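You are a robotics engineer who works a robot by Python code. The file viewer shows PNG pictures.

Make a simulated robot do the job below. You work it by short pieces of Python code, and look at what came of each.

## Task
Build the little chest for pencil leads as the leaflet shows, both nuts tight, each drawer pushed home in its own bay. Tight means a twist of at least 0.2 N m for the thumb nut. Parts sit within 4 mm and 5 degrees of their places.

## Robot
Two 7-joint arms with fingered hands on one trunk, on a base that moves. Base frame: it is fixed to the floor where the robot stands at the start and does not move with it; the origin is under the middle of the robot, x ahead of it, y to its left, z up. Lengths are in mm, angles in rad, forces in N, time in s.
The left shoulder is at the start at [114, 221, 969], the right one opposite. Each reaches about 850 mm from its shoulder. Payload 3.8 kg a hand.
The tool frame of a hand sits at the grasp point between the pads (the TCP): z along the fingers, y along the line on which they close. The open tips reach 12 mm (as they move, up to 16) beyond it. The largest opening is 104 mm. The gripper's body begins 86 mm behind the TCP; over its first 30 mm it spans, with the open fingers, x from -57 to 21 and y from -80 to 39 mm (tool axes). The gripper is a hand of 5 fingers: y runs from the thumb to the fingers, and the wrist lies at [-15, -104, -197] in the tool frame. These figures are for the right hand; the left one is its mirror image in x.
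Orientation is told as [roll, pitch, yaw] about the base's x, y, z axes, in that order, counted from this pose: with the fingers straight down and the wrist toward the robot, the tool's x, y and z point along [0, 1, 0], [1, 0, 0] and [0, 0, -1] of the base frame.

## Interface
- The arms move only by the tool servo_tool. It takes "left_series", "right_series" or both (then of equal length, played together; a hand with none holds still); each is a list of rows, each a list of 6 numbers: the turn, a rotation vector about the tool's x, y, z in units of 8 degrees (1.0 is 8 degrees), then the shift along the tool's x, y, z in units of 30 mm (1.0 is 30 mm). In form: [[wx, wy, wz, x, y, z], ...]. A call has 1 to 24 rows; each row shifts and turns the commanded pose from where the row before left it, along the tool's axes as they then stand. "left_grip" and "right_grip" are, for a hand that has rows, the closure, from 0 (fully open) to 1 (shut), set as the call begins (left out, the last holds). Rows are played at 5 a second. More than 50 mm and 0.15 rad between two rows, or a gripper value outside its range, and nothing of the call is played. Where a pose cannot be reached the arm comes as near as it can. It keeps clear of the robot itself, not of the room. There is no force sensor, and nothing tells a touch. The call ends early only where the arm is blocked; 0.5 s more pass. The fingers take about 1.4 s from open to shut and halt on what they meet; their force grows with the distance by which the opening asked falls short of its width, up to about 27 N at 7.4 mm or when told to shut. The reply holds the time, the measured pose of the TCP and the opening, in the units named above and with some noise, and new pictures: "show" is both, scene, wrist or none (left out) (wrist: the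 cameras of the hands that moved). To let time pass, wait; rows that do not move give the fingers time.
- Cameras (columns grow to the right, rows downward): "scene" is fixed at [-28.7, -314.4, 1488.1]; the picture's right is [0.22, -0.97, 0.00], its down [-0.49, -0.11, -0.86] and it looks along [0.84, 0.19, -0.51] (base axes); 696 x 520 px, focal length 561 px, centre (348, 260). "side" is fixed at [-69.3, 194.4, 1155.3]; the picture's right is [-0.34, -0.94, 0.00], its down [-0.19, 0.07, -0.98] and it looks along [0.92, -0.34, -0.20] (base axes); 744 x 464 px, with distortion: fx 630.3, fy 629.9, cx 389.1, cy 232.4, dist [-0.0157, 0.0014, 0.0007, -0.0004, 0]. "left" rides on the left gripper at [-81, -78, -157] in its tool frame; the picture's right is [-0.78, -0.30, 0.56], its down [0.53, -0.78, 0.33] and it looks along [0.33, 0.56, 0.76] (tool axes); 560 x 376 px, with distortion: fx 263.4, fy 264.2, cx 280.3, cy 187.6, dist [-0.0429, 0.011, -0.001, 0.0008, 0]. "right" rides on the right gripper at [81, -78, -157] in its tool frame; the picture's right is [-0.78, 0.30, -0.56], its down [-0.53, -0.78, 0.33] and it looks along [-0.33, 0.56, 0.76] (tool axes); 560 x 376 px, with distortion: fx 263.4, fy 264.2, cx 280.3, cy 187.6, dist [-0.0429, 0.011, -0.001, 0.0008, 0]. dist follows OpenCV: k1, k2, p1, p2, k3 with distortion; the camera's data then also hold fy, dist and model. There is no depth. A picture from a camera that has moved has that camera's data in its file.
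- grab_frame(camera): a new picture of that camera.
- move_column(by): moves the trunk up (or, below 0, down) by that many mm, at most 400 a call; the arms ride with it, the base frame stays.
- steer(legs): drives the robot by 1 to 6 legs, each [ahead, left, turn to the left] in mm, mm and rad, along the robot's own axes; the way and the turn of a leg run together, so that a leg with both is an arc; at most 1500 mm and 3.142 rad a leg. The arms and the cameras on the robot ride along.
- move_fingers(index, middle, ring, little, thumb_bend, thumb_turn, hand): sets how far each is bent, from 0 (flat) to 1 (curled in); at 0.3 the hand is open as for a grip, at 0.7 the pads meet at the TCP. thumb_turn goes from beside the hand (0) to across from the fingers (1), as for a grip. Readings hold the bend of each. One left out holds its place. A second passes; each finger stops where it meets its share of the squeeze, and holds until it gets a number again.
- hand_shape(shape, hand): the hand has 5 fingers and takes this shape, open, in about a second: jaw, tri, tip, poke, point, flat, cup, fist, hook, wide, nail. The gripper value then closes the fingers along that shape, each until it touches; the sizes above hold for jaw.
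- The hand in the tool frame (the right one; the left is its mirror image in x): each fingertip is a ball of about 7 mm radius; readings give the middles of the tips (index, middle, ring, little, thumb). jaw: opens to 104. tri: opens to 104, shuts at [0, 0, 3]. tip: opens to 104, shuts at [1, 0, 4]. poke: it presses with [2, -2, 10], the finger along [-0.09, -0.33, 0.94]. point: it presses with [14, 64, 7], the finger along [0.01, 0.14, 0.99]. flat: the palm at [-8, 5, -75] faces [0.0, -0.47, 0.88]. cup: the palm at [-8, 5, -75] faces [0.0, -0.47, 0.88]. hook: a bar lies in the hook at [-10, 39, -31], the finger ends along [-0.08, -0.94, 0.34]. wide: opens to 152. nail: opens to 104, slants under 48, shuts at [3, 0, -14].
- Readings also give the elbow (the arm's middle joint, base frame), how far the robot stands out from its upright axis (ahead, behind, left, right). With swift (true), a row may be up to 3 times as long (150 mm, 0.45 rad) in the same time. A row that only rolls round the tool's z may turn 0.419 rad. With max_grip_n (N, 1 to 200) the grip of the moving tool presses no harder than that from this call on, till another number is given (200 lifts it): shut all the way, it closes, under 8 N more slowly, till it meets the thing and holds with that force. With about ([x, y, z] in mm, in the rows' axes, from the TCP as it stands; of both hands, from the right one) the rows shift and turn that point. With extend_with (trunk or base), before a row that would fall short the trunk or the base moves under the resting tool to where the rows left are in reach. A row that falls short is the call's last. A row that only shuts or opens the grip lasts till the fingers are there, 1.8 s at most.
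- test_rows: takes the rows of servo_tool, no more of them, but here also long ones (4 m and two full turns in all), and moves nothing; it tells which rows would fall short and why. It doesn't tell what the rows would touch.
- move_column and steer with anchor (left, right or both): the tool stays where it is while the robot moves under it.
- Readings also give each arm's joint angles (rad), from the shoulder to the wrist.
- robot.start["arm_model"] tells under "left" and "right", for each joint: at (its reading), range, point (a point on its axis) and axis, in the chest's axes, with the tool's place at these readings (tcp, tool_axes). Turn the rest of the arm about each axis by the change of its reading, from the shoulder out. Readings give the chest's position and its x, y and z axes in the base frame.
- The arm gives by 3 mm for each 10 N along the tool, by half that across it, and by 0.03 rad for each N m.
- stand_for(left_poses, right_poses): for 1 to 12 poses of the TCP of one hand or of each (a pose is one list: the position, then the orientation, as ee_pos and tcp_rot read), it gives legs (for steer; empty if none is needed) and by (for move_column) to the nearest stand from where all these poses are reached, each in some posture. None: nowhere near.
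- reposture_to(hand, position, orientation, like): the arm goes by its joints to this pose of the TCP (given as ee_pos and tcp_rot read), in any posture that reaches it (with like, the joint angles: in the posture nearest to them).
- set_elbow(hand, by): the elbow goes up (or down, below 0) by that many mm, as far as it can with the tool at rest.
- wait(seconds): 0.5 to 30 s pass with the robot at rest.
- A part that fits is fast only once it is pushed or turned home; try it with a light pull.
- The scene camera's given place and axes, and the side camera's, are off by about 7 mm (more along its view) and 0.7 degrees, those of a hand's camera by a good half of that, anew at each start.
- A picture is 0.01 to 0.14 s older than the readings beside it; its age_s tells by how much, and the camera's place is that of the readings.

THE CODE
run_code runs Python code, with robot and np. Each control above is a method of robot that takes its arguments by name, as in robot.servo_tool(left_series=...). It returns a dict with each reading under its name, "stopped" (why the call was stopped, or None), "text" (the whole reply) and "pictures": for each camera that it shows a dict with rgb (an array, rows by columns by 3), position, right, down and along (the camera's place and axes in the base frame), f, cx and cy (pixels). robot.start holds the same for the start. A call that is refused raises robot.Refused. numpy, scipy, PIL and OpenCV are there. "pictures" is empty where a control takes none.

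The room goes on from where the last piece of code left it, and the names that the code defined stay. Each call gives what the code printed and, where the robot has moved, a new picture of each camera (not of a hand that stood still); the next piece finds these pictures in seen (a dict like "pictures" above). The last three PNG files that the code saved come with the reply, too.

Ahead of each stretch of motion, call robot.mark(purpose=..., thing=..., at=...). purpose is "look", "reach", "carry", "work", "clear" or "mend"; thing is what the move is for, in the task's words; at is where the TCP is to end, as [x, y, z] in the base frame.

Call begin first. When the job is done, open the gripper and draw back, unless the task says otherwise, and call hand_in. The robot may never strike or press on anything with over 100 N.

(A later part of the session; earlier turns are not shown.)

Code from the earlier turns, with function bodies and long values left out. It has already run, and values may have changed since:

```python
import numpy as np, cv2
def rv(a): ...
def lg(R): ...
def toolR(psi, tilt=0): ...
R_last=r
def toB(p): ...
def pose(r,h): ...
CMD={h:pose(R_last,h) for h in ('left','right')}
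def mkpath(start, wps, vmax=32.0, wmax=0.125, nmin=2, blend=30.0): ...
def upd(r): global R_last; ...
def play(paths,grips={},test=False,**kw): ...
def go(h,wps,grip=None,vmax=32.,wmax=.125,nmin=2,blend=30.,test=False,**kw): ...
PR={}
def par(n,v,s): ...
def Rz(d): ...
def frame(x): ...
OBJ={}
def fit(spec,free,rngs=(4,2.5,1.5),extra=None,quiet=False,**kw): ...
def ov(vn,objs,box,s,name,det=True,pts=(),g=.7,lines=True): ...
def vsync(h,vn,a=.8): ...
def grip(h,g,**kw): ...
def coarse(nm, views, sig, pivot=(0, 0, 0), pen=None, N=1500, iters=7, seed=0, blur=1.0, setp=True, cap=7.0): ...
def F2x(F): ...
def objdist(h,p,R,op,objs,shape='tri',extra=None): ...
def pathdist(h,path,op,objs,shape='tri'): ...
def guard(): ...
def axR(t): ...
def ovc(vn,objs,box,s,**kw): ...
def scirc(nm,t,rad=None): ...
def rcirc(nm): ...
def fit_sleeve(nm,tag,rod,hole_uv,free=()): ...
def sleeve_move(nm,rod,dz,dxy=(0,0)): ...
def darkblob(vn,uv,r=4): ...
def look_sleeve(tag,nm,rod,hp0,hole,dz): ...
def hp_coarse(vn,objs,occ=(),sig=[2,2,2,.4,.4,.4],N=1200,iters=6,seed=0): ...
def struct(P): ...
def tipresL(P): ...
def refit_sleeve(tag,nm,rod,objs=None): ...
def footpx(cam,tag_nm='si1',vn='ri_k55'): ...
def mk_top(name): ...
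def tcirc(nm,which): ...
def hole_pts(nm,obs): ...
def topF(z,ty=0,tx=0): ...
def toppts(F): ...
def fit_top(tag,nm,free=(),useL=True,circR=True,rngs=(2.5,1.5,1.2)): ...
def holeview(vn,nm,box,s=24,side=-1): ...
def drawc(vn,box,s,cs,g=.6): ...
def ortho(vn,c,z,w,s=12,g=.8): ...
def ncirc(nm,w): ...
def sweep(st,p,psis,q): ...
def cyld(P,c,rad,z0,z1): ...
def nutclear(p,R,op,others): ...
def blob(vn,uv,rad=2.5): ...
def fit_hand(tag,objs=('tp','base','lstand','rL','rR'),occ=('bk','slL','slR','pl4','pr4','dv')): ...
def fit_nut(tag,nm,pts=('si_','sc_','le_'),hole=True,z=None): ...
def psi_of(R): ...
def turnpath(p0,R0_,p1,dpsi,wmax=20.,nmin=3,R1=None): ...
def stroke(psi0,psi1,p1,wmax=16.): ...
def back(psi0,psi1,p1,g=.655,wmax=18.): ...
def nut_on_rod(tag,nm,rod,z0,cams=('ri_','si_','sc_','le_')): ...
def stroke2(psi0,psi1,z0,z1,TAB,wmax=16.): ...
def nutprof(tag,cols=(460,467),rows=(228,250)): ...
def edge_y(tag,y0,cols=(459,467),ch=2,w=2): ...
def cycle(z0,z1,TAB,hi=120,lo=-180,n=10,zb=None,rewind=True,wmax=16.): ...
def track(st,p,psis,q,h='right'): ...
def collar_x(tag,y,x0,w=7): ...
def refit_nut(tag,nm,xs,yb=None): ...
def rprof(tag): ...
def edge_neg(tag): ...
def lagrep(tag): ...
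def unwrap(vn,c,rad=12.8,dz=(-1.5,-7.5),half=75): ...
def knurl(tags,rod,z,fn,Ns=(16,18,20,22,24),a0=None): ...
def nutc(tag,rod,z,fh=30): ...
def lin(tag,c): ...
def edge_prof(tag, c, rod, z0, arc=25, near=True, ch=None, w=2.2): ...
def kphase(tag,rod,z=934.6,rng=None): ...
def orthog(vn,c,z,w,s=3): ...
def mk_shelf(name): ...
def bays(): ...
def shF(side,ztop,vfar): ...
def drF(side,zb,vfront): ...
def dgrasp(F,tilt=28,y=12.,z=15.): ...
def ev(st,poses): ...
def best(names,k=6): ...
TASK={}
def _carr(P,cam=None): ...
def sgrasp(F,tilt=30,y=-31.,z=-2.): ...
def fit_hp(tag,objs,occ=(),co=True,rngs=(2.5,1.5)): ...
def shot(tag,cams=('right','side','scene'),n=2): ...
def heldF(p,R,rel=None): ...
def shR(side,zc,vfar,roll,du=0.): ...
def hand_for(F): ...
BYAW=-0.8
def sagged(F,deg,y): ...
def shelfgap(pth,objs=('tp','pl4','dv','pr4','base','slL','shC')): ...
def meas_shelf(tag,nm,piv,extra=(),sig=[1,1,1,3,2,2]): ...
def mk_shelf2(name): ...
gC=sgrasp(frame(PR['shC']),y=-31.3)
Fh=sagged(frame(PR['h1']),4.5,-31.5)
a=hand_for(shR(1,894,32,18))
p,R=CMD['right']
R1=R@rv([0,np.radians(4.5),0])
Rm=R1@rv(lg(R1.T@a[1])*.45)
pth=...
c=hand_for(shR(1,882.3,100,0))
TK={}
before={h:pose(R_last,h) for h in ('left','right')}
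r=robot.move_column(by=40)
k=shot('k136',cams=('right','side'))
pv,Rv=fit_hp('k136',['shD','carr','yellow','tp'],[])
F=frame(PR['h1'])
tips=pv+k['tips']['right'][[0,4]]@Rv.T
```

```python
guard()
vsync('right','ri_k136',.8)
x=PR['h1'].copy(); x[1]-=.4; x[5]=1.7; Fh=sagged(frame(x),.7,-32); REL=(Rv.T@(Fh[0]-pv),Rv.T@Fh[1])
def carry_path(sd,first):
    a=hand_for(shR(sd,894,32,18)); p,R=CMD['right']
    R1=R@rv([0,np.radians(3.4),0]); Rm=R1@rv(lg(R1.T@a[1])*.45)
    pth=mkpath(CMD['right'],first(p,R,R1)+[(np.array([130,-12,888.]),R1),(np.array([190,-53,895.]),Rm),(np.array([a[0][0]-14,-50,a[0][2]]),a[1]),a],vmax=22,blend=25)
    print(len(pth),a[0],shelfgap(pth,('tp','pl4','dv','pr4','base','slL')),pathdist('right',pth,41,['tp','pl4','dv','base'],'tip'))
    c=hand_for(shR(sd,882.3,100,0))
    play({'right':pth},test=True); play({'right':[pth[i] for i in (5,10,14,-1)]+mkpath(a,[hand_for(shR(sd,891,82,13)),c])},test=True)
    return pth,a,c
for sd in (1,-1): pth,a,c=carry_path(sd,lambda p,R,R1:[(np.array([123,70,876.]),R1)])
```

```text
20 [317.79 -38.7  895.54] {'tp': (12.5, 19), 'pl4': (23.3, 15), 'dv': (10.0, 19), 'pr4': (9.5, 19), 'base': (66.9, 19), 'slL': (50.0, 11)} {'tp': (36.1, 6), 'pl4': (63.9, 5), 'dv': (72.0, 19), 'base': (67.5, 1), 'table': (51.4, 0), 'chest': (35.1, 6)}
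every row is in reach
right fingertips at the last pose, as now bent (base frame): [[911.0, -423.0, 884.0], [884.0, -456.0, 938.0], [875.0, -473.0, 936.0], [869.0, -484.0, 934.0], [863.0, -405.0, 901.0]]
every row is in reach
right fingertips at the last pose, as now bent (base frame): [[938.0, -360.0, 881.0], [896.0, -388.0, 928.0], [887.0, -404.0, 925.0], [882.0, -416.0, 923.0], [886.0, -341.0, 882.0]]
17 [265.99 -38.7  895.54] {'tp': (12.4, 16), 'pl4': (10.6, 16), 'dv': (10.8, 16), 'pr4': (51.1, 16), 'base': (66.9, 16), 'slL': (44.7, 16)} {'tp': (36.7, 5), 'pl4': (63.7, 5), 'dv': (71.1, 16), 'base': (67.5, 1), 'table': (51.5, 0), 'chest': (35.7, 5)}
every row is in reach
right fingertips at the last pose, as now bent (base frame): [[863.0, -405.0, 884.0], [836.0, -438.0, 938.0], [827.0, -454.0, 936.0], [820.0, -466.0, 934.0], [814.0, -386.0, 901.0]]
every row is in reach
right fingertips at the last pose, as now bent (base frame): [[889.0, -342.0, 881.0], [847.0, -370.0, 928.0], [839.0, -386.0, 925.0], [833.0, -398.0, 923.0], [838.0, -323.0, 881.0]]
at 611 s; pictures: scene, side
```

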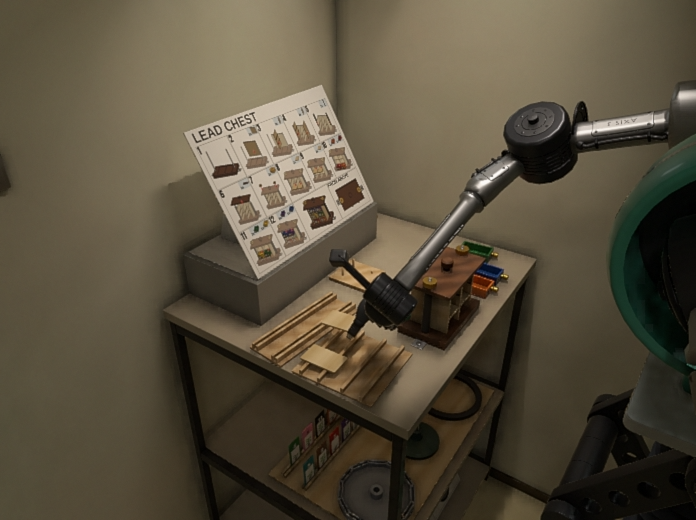

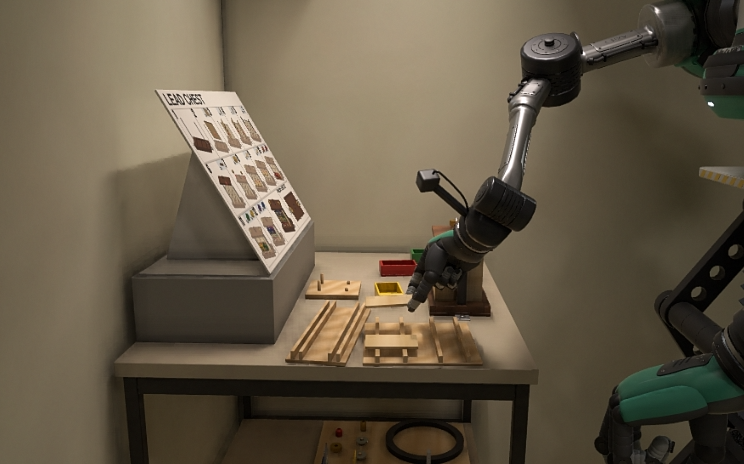

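```python
guard()
robot.mark(purpose='carry',thing='first upper shelf',at=toB(c[0]))
play({'right':pth})
def meas2(tag,nm,piv,extra=()):
    k=shot(tag)
    pv,Rv=fit_hp(tag,['base','tp','dv','pl4','pr4','orange','blue','green'],['slL','bk']+list(extra))
    OBJ[nm]=mk_shelf2(nm); par(nm,F2x(heldF(pv,Rv)),[1.5,1.5,.7,3,.4,1.2]); print('pred',PR[nm])
    coarse(nm,{'ri_'+tag:['tp']},[.4,.6,.3,2,.3,1],pivot=(0,piv,-1.5))
    fit({'ri_'+tag:([nm],['tp'])},[nm],rngs=(2,1.5))
    F=frame(PR[nm]); print('tips',((pv+k['tips']['right'][[0,4]]@Rv.T)-F[0])@F[1])
    for x in (-22.5,22.5): print([(F[0]+F[1]@[x,37.1,z]).round(2) for z in (0,-3)])
    ov('ri_'+tag,['base','tp','dv','pl4','pr4',nm],(130,140,310,320),6,'a.png',g=.55)
    ov('si_'+tag,[nm,'base','tp','pl4'],(470,230,550,290),13,'b.png',det=False)
    return pv,Rv
pv,Rv=meas2('k137','h2',-32,['s_LL','s_LR'])
```

```text
right t 614.6 pos [264.17 -38.95 895.8 ] err [-1.82 -0.25  0.26] rot err deg [-0.27  0.09 -0.07] w 41.2 q [1.59, 0.74, -2.424, 2.377, -2.609, 1.538, 0.628] elbow [ 479.04 -117.37 1265.7 ] chest [  65.36 -371.54 1289.1 ]  
hp coarse [ 0.99  0.18  0.54 -0.16  0.23 -0.03] 277.0 from 265.2
hp_ri_k137 [ 1.03  0.18  0.8  -0.42  0.29  0.08] +- [0.1  0.1  0.19 0.07 0.04 0.04]
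   ri_k137 461 0.64
vis [265.96 -38.22 896.95] d [-0.03  0.48  1.41] rot [-0.67  0.15 -0.09]
pred [265.03  -4.62 896.45  -0.68  18.14  -0.99]
coarse h2 [ 0.17 -0.14 -0.02 -2.04  0.   -0.28] 52.1 from 49.5
h2 [265.28  -4.97 895.32  -4.37  18.09  -0.53] +- [0.08 0.1  0.49 0.55 0.34 0.22]
   ri_k137 100 0.8
tips [[ 28.32 -31.13  -4.32]
 [-26.98 -31.13  -2.6 ]]
[array([243.79,  32.49, 899.52]), array([242.86,  32.27, 896.68])]
[array([286.56,  31.56, 885.56]), array([285.63,  31.34, 882.72])]
at 616 s; pictures: scene, right, side, a.png, b.png
```

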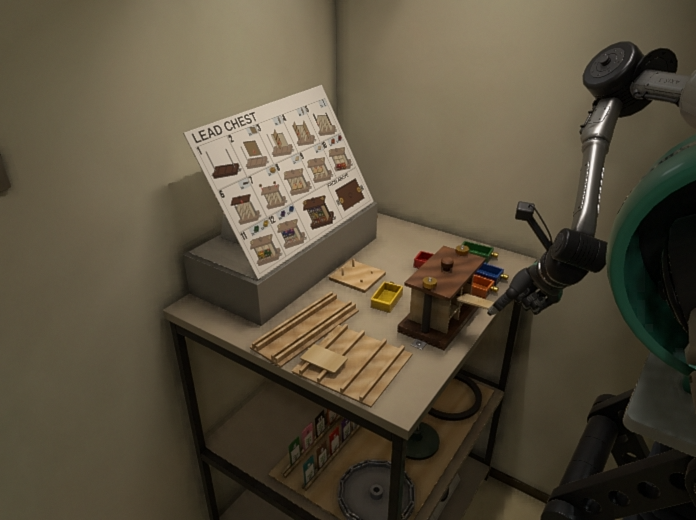

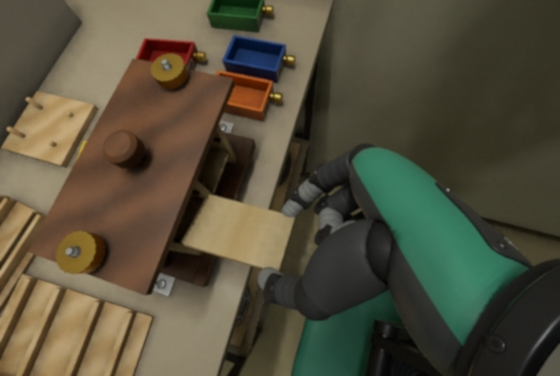

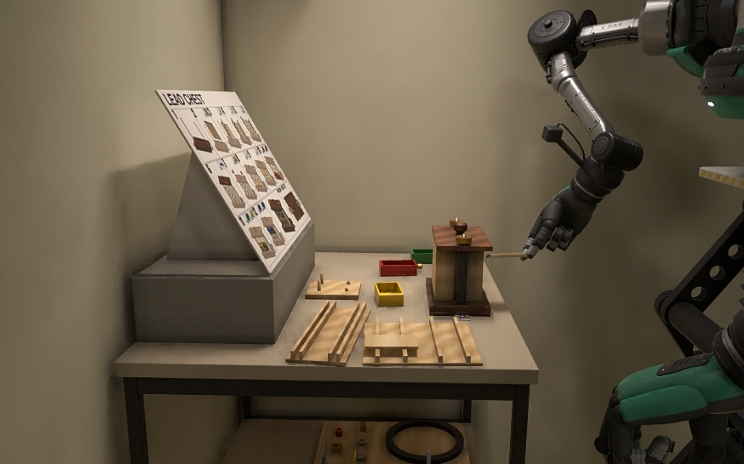

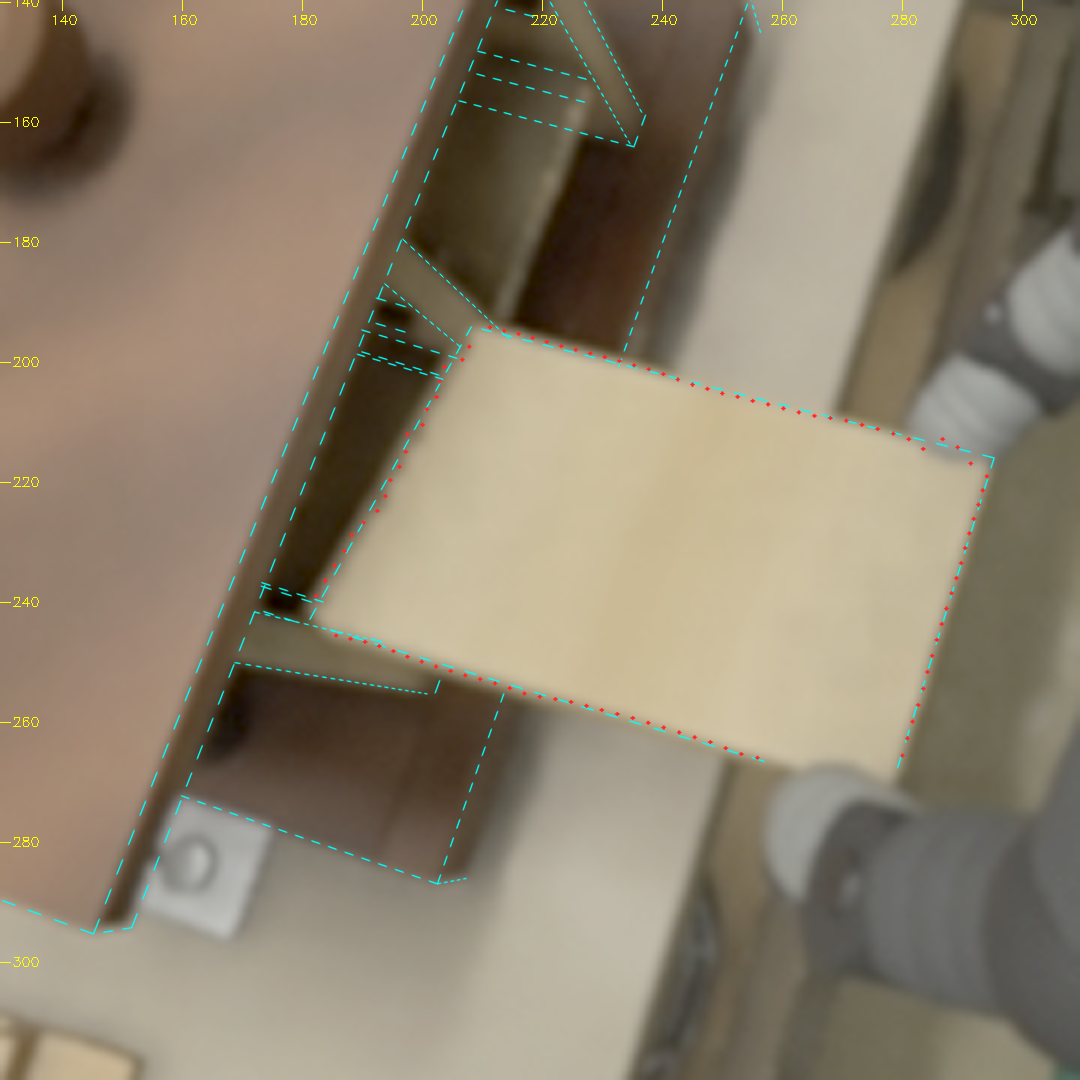

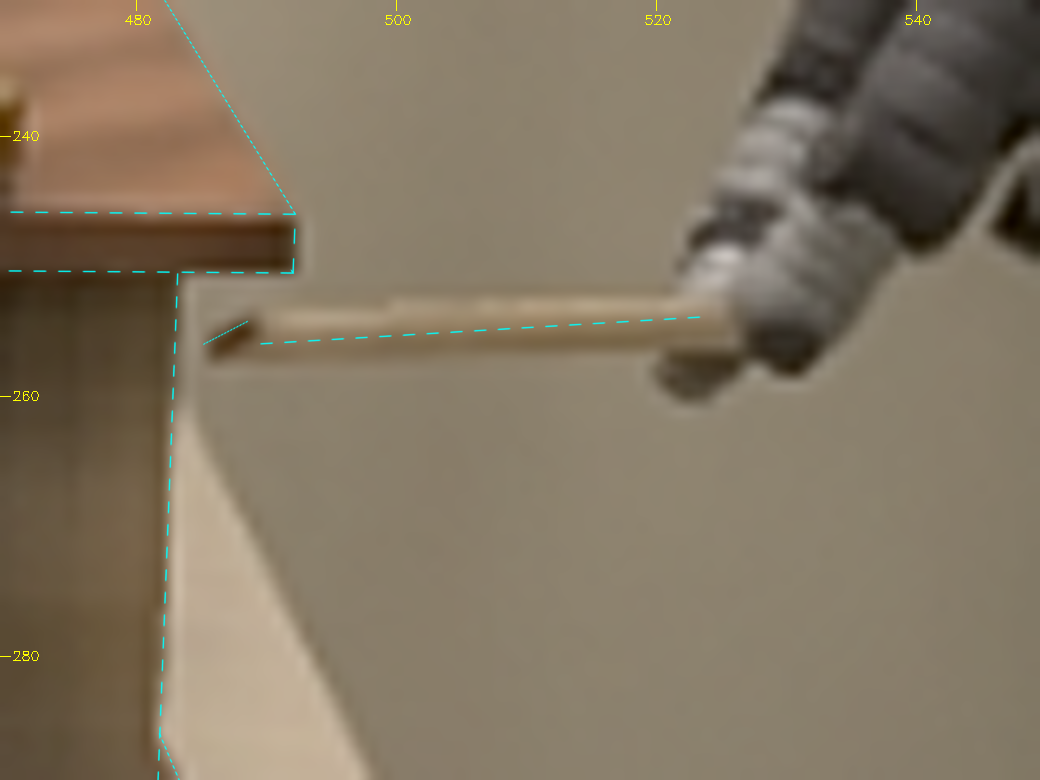

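```python
guard()
par('h2',F2x(sagged(heldF(pv,Rv),1.5,-32)),[1.5,1.5,.5,.3,.4,1.2]); print(PR['h2'])
fit({'ri_k137':(['h2'],['tp'])},['h2'],rngs=(2,1.5))
F=frame(PR['h2'])
for x in (-22.5,22.5): print([(F[0]+F[1]@[x,37.1,z]).round(2) for z in (0,-3)])
REL=(Rv.T@(F[0]-pv),Rv.T@F[1]); vsync('right','ri_k137',1.)
b0=hand_for(shR(-1,894.3,36,18,du=.1)); b=hand_for(shR(-1,894.3,52,18,du=.1)); print(b[0]-CMD['right'][0],np.degrees(lg(b[1]@CMD['right'][1].T)))
play({'right':[b0]+mkpath(b0,[b],vmax=6)})
k=shot('k138',n=1)
pv,Rv=fit_hp('k138',['base','tp','dv','pl4','pr4','orange','blue','green'],['slL','bk','h2','s_LL','s_LR'])
OBJ['h3b']=mk_shelf2('h3b'); par('h3b',F2x(heldF(pv,Rv)),[1,1,.4,.5,.4,1]); print(PR['h3b'])
fit({'ri_k138':(['h3b'],['tp','dv','pl4'])},['h3b'],rngs=(2,1.5))
ov('ri_k138',['base','tp','dv','pl4','pr4','h3b'],(150,140,330,320),5,'a.png',g=.55)
ov('si_k138',['h3b','base','tp','pl4'],(470,230,550,290),13,'b.png',det=False);
```

```text
[264.77  -4.59 895.65  -2.13  18.15  -0.75]
h2 [265.29  -4.9  895.    -2.5   18.05  -0.19] +- [0.08 0.09 0.33 0.27 0.33 0.21]
   ri_k137 97 0.8
[array([243.77,  32.39, 900.38]), array([242.84,  32.26, 897.53])]
[array([286.55,  31.94, 886.43]), array([285.62,  31.81, 883.58])]
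[-0.48 19.74 -0.7 ] [ 2.46 -0.08 -1.  ]
right t 617.1 pos [264.07 -17.85 895.3 ] err [-1.41  0.64 -0.95] rot err deg [ 0.39 -0.09  0.15] w 41.2 q [1.58, 0.721, -2.402, 2.323, -2.62, 1.531, 0.637] elbow [ 476.28 -114.56 1264.1 ] chest [  65.23 -371.48 1289.1 ]  
hp coarse [ 0.21  0.3   0.69 -0.17  0.18 -0.14] 271.7 from 264.0
hp_ri_k138 [ 0.47  0.43  0.73 -0.36  0.22 -0.01] +- [0.09 0.1  0.18 0.07 0.04 0.04]
   ri_k138 446 0.58
vis [264.59 -17.4  896.08] d [-0.89  1.09 -0.17] rot [0.03 0.13 0.15]
[264.41  15.98 895.57   0.02  18.13  -0.65]
h3b [264.36  16.03 895.79   0.14  17.87  -0.8 ] +- [0.08 0.1  0.36 0.47 0.35 0.3 ]
   ri_k138 65 0.56
at 618 s; pictures: scene, right, side, a.png, b.png
```

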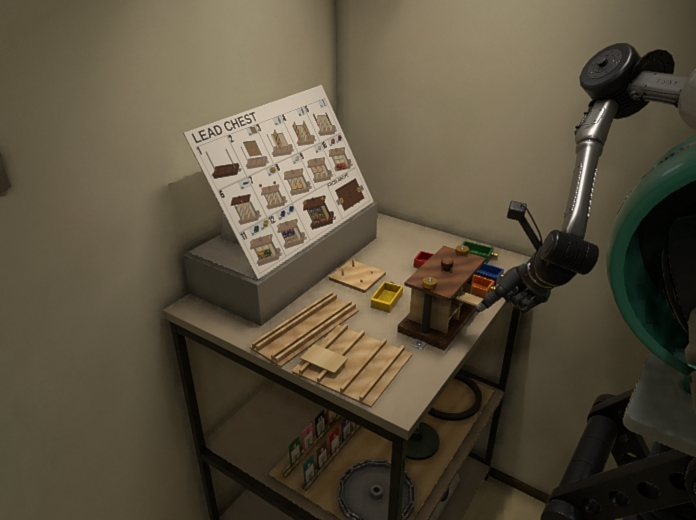

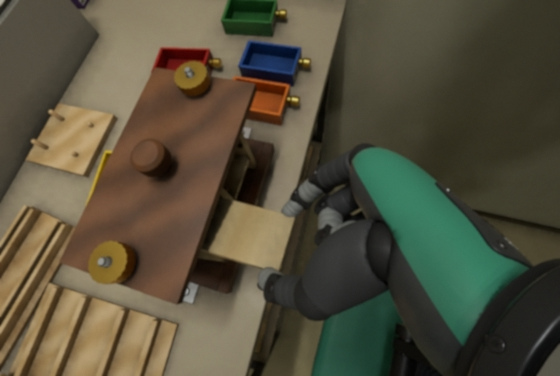

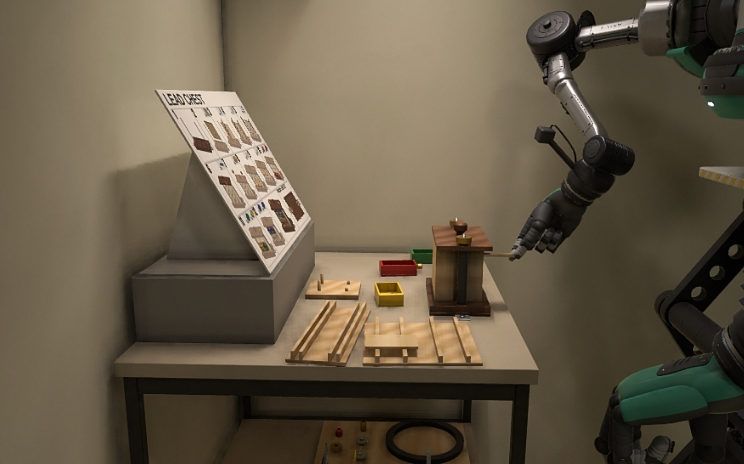

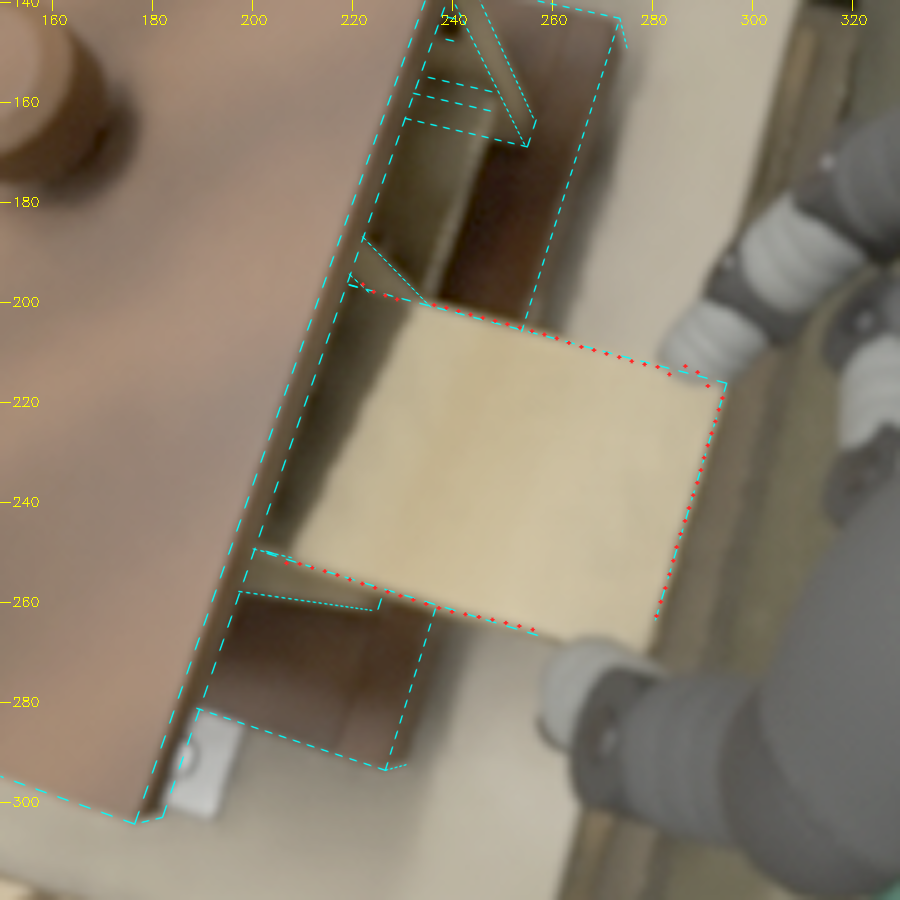

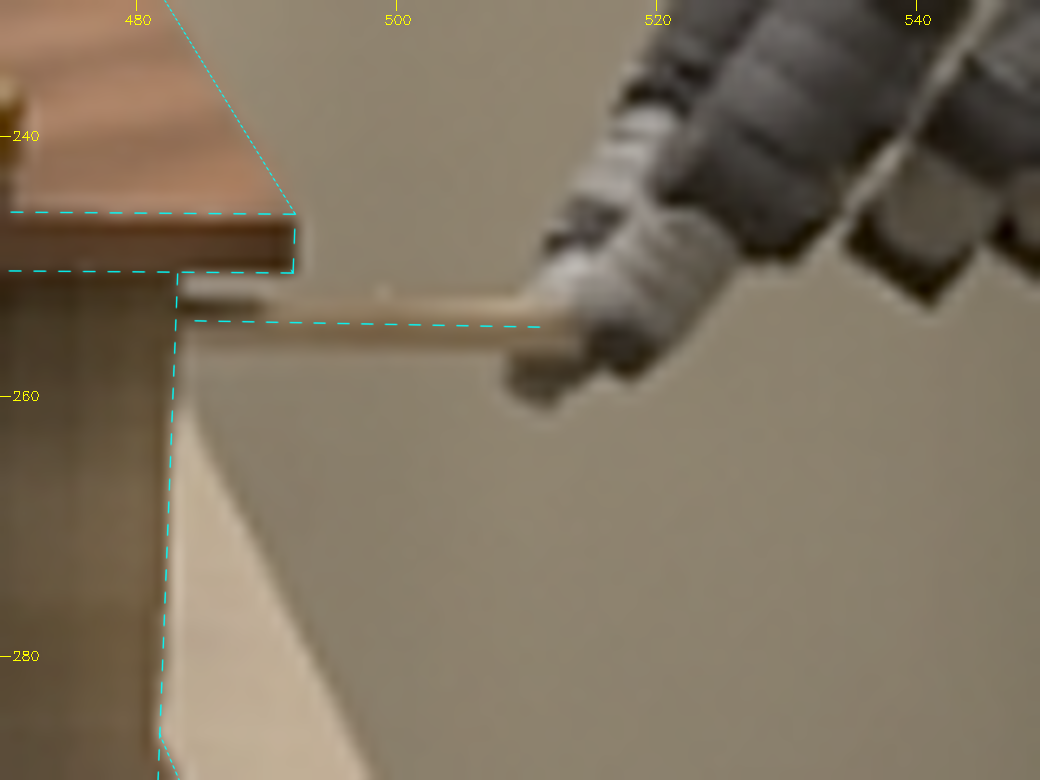

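```python
guard()
vsync('right','ri_k138',.8)
w=[hand_for(shR(-1,891,82,13)),hand_for(shR(-1,885,95,2)),hand_for(shR(-1,882.2,98,0))]
print([objdist('right',*x,41,['tp'],'tip')['tp'] for x in w])
go('right',w,vmax=9,wmax=.06,blend=8)
k=shot('k139',cams=('right','side'))
pv,Rv=fit_hp('k139',['base','tp','dv','pl4','pr4','orange','blue','green'],['slL','bk','h3b','s_LL','s_LR'])
OBJ['h6']=mk_shelf('h6'); par('h6',F2x(heldF(pv,Rv)),[1,1,1,2,2,2])
print(F2x(heldF(pv,Rv)),k['tips']['right'][[0,4]])
ov('ri_k139',['base','tp','dv','pl4','pr4','h6'],(170,120,360,310),5,'a.png',g=.55,det=False)
ov('si_k139',['h6','base','tp','pl4'],(460,225,540,285),13,'b.png');
```

```text
[17.82396345381358, 11.949399402637031, 10.20525482818388]
right t 619.7 pos [265.98  25.89 884.2 ] err [ 0.61 -1.63 -0.17] rot err deg [0.39 0.14 0.13] w 41.2 q [1.52, 0.457, -2.351, 2.053, -2.436, 1.719, 0.529] elbow [ 409.09  -76.48 1246.6 ] chest [  65.23 -371.48 1289.  ]  
hp coarse [ 0.09 -0.07 -0.22  0.04  0.07 -0.03] 249.6 from 247.0
hp_ri_k139 [ 1.    0.72 -0.98 -0.1   0.19 -0.  ] +- [0.14 0.1  0.19 0.08 0.05 0.06]
   ri_k139 235 0.76
vis [267.01  26.51 883.37] d [ 1.64 -1.01 -1.  ] rot [0.29 0.45 0.13]
[267.03  59.89 882.87   0.28   0.45  -0.67] [[ -0.5  27.5   4.2]
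 [  0.5 -27.8   2.9]]
at 621 s; pictures: scene, right, side, a.png, b.png
```

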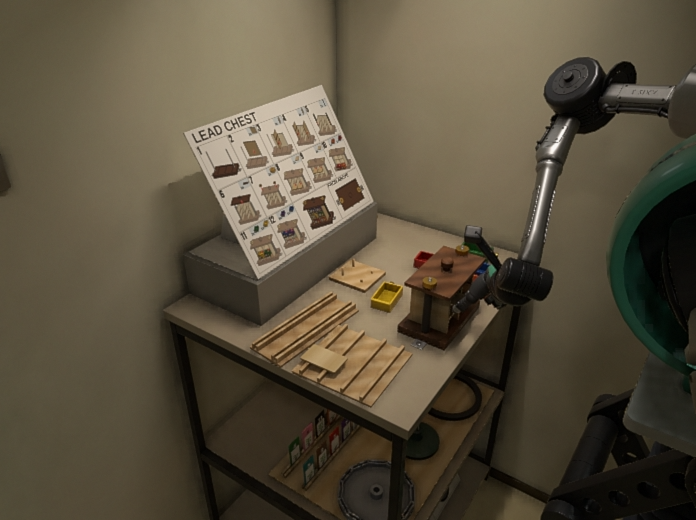

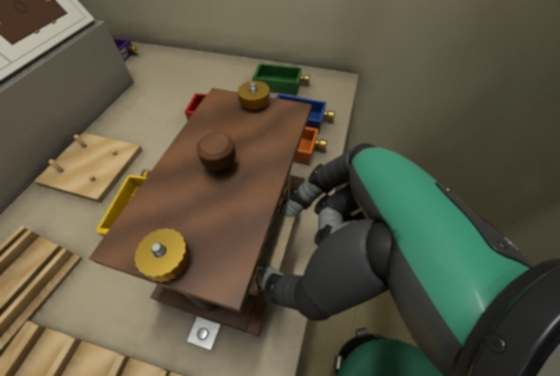

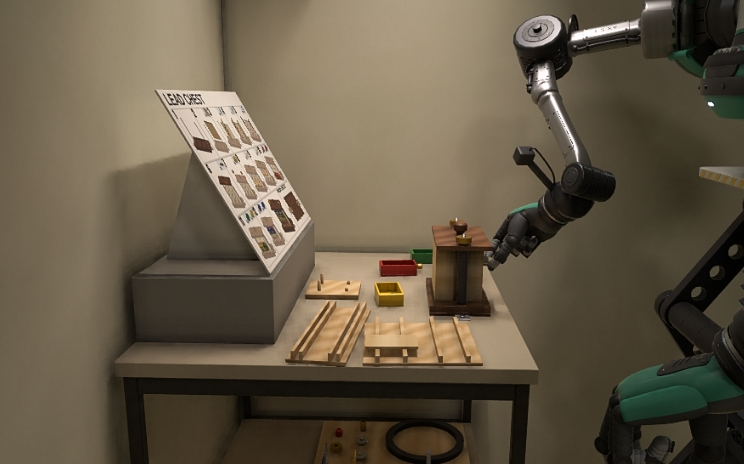

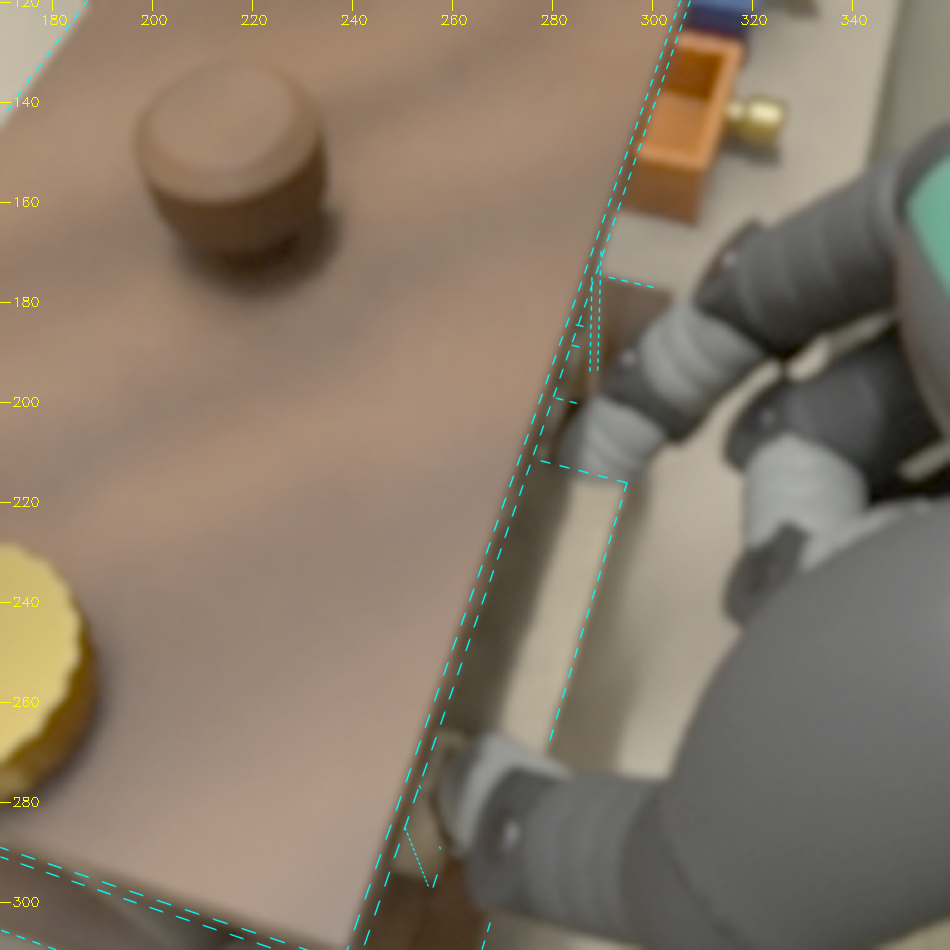

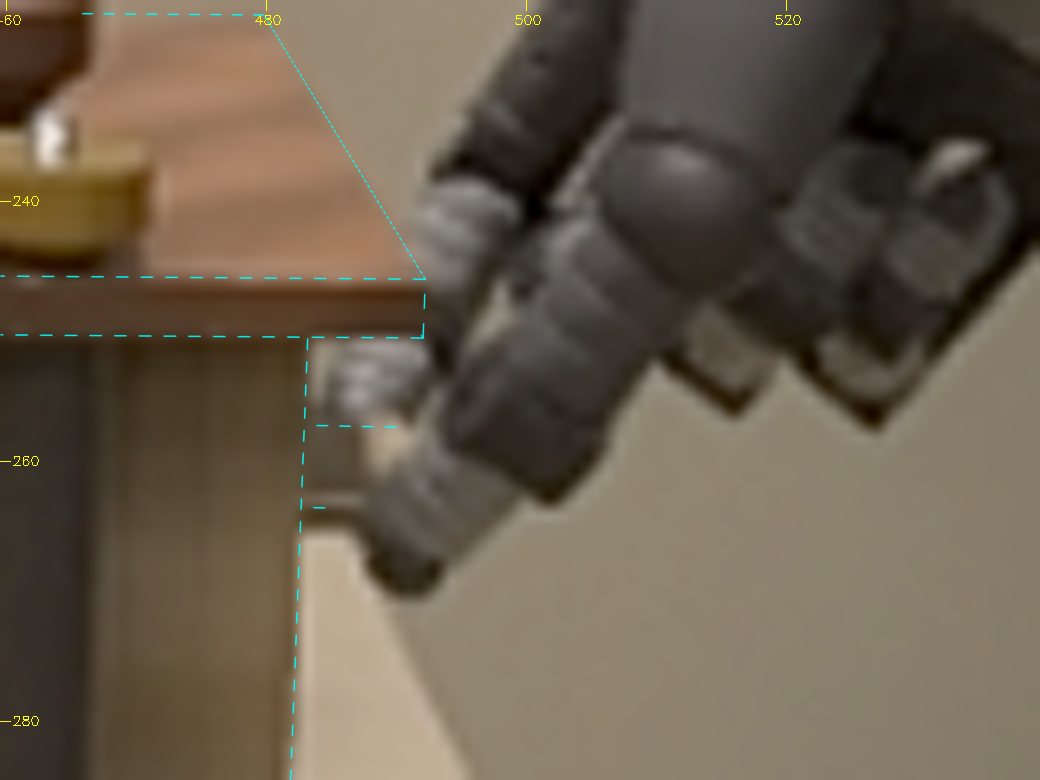

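```python
guard()
vsync('right','ri_k139',.5)
p,R=CMD['right']; Rp=Rz(BYAW)@toolR(0,40)
robot.mark(purpose='work',thing='first upper shelf (push it home)',at=toB([265.2,34,885]))
grip('right',.5)
go('right',[(np.array([265.2,11.5,884.9]),Rp)],vmax=10)
k=shot('k140',cams=('right','side'),n=1)
pv,Rv=fit_hp('k140',['base','tp','dv','pl4','pr4','orange','blue','green'],['slL','bk','h6','s_LL','s_LR'])
par('h6',[265.4,60,883.1,0,0,-.8],[.5,2,.3,.3,.3,.5])
fit({'ri_k140':(['h6'],['tp','dv','pl4'])},['h6'],rngs=(2,1.5))
print(pv+k['tips']['right'][[0,4]]@Rv.T)
print(objdist('right',np.array([265.2,34.5,885]),Rp,16,['tp','dv','pl4'],'tip'))
ov('ri_k140',['base','tp','dv','pl4','pr4','h6'],(170,120,360,310),5,'a.png',g=.55)
ov('si_k140',['h6','base','tp','pl4'],(460,225,540,285),13,'b.png');
```

```text
grip 51.3 [ -0.5  32.8   3.7  -7.9  -3.9 -48.2   0.3 -33.7   3. ] 
right t 623.1 pos [265.44  11.06 883.6 ] err [ 0.24 -0.44 -1.3 ] rot err deg [ 0.45 -0.46  0.16] w 51.6 q [1.487, 0.433, -2.386, 2.091, -2.505, 1.794, 0.635] elbow [ 403.92  -76.06 1237.9 ] chest [  65.23 -371.48 1289.  ]  
hp coarse [-0.29 -0.06  1.69 -0.08  0.29 -0.12] 256.7 from 243.7
hp_ri_k140 [-0.21  0.53  0.91 -0.1   0.17 -0.21] +- [0.08 0.11 0.19 0.06 0.04 0.05]
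   ri_k140 372 0.74
vis [265.3   11.67 884.46] d [ 0.1   0.17 -0.44] rot [ 0.29 -0.29 -0.1 ]
h6 [265.27  59.86 883.35  -0.16  -0.34  -0.8 ] +- [0.22 0.13 0.28 0.29 0.28 0.32]
   ri_k140 35 1.34
[[298.15  13.16 881.48]
 [231.65  14.37 882.2 ]]
{'tp': 5.304045020178362, 'dv': -0.05242753656679078, 'pl4': 1.1020572246425164, 'chest': -13.933824789271888}
at 624 s; pictures: scene, right, side, a.png, b.png
```

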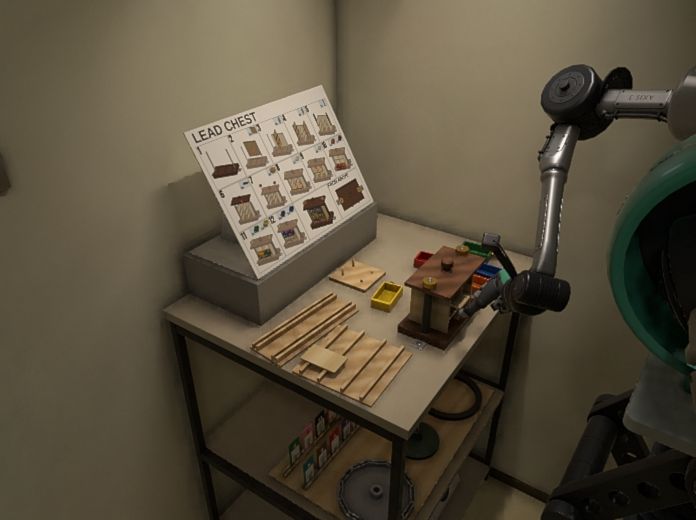

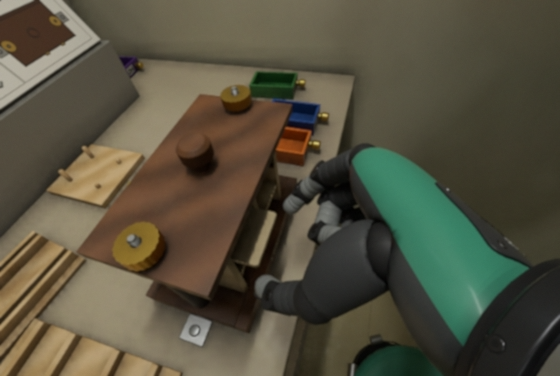

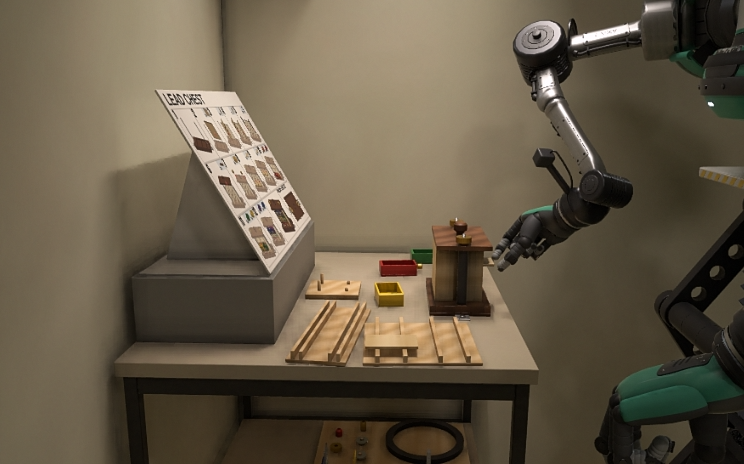

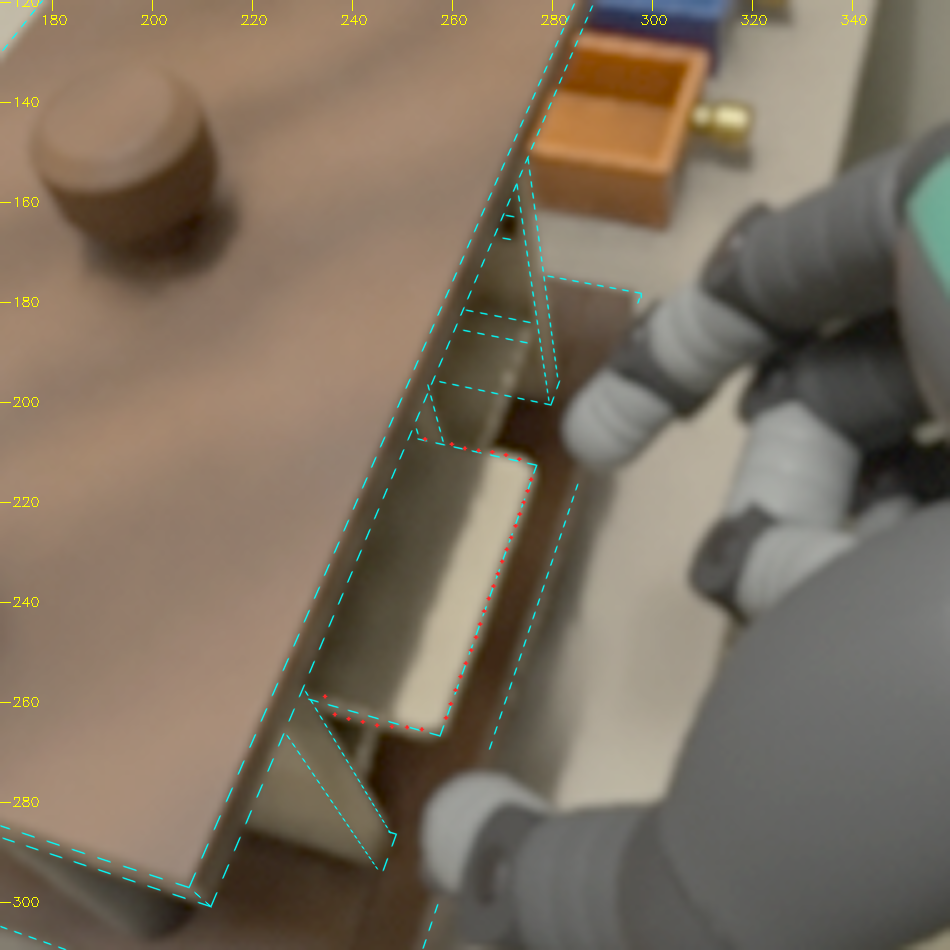

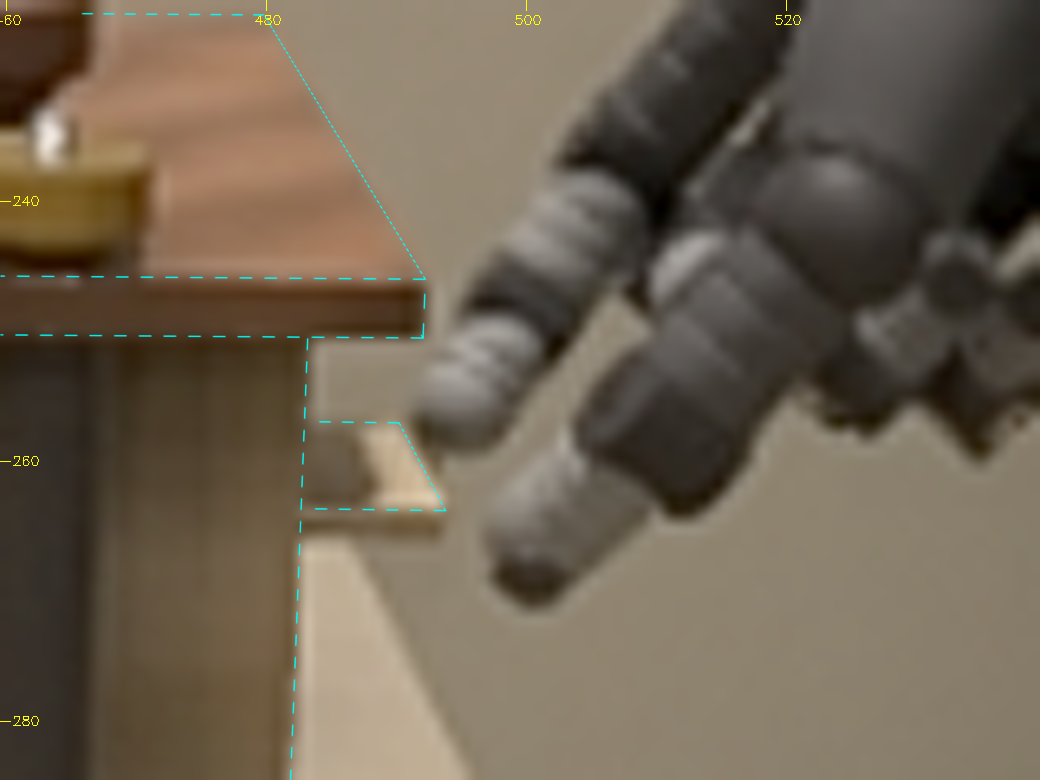

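```python
guard()
vsync('right','ri_k140',.8)
p,R=CMD['right']
pth=[(p,R),(p+[0,0,.3],R)]+mkpath((p+[0,0,.3],R),[(np.array([265.6,34.9,p[2]+.6]),R)],vmax=6)
play({'right':pth},{'right':.9})
k=shot('k141',cams=('right','side'),n=2)
pv,Rv=fit_hp('k141',['base','tp','dv','pl4','pr4','orange','blue','green'],['slL','bk','s_LL','s_LR'])
print(pv+k['tips']['right'][[0,4]]@Rv.T,k['tips']['right'][[0,4]])
OBJ['s_UL']=mk_shelf('s_UL'); par('s_UL',[265.6,79.2,883.1,0,0,-.8],[.4,1.5,.7,.2,.2,.4])
ov('ri_k141',['base','tp','dv','pl4','pr4','s_UL'],(190,140,380,330),5,'a.png',g=.55,det=False)
ov('si_k141',['s_UL','base','tp','pl4'],(460,225,540,285),13,'b.png');
```

```text
right t 626.3 pos [264.9   33.06 886.1 ] err [-0.7  -1.84  0.95] rot err deg [-0.02 -0.23  0.13] w 11.1 q [1.506, 0.433, -2.37, 2.037, -2.491, 1.749, 0.579] elbow [ 405.58  -72.24 1242.6 ] chest [  66.1  -371.26 1288.2 ]  
hp coarse [ 0.51 -0.2   0.58 -0.02  0.24  0.03] 238.6 from 226.0
hp_ri_k141 [ 0.6   0.76 -0.59 -0.07  0.03 -0.2 ] +- [0.08 0.11 0.19 0.07 0.05 0.05]
   ri_k141 331 0.7
vis [265.36  33.88 885.41] d [-0.24 -1.02  0.26] rot [-0.09 -0.2  -0.19]
[[277.84  36.84 882.96]
 [252.12  36.   883.1 ]] [[  0.8  12.4   4. ]
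 [  0.  -13.3   2.9]]
at 627 s; pictures: scene, right, side, a.png, b.png
```

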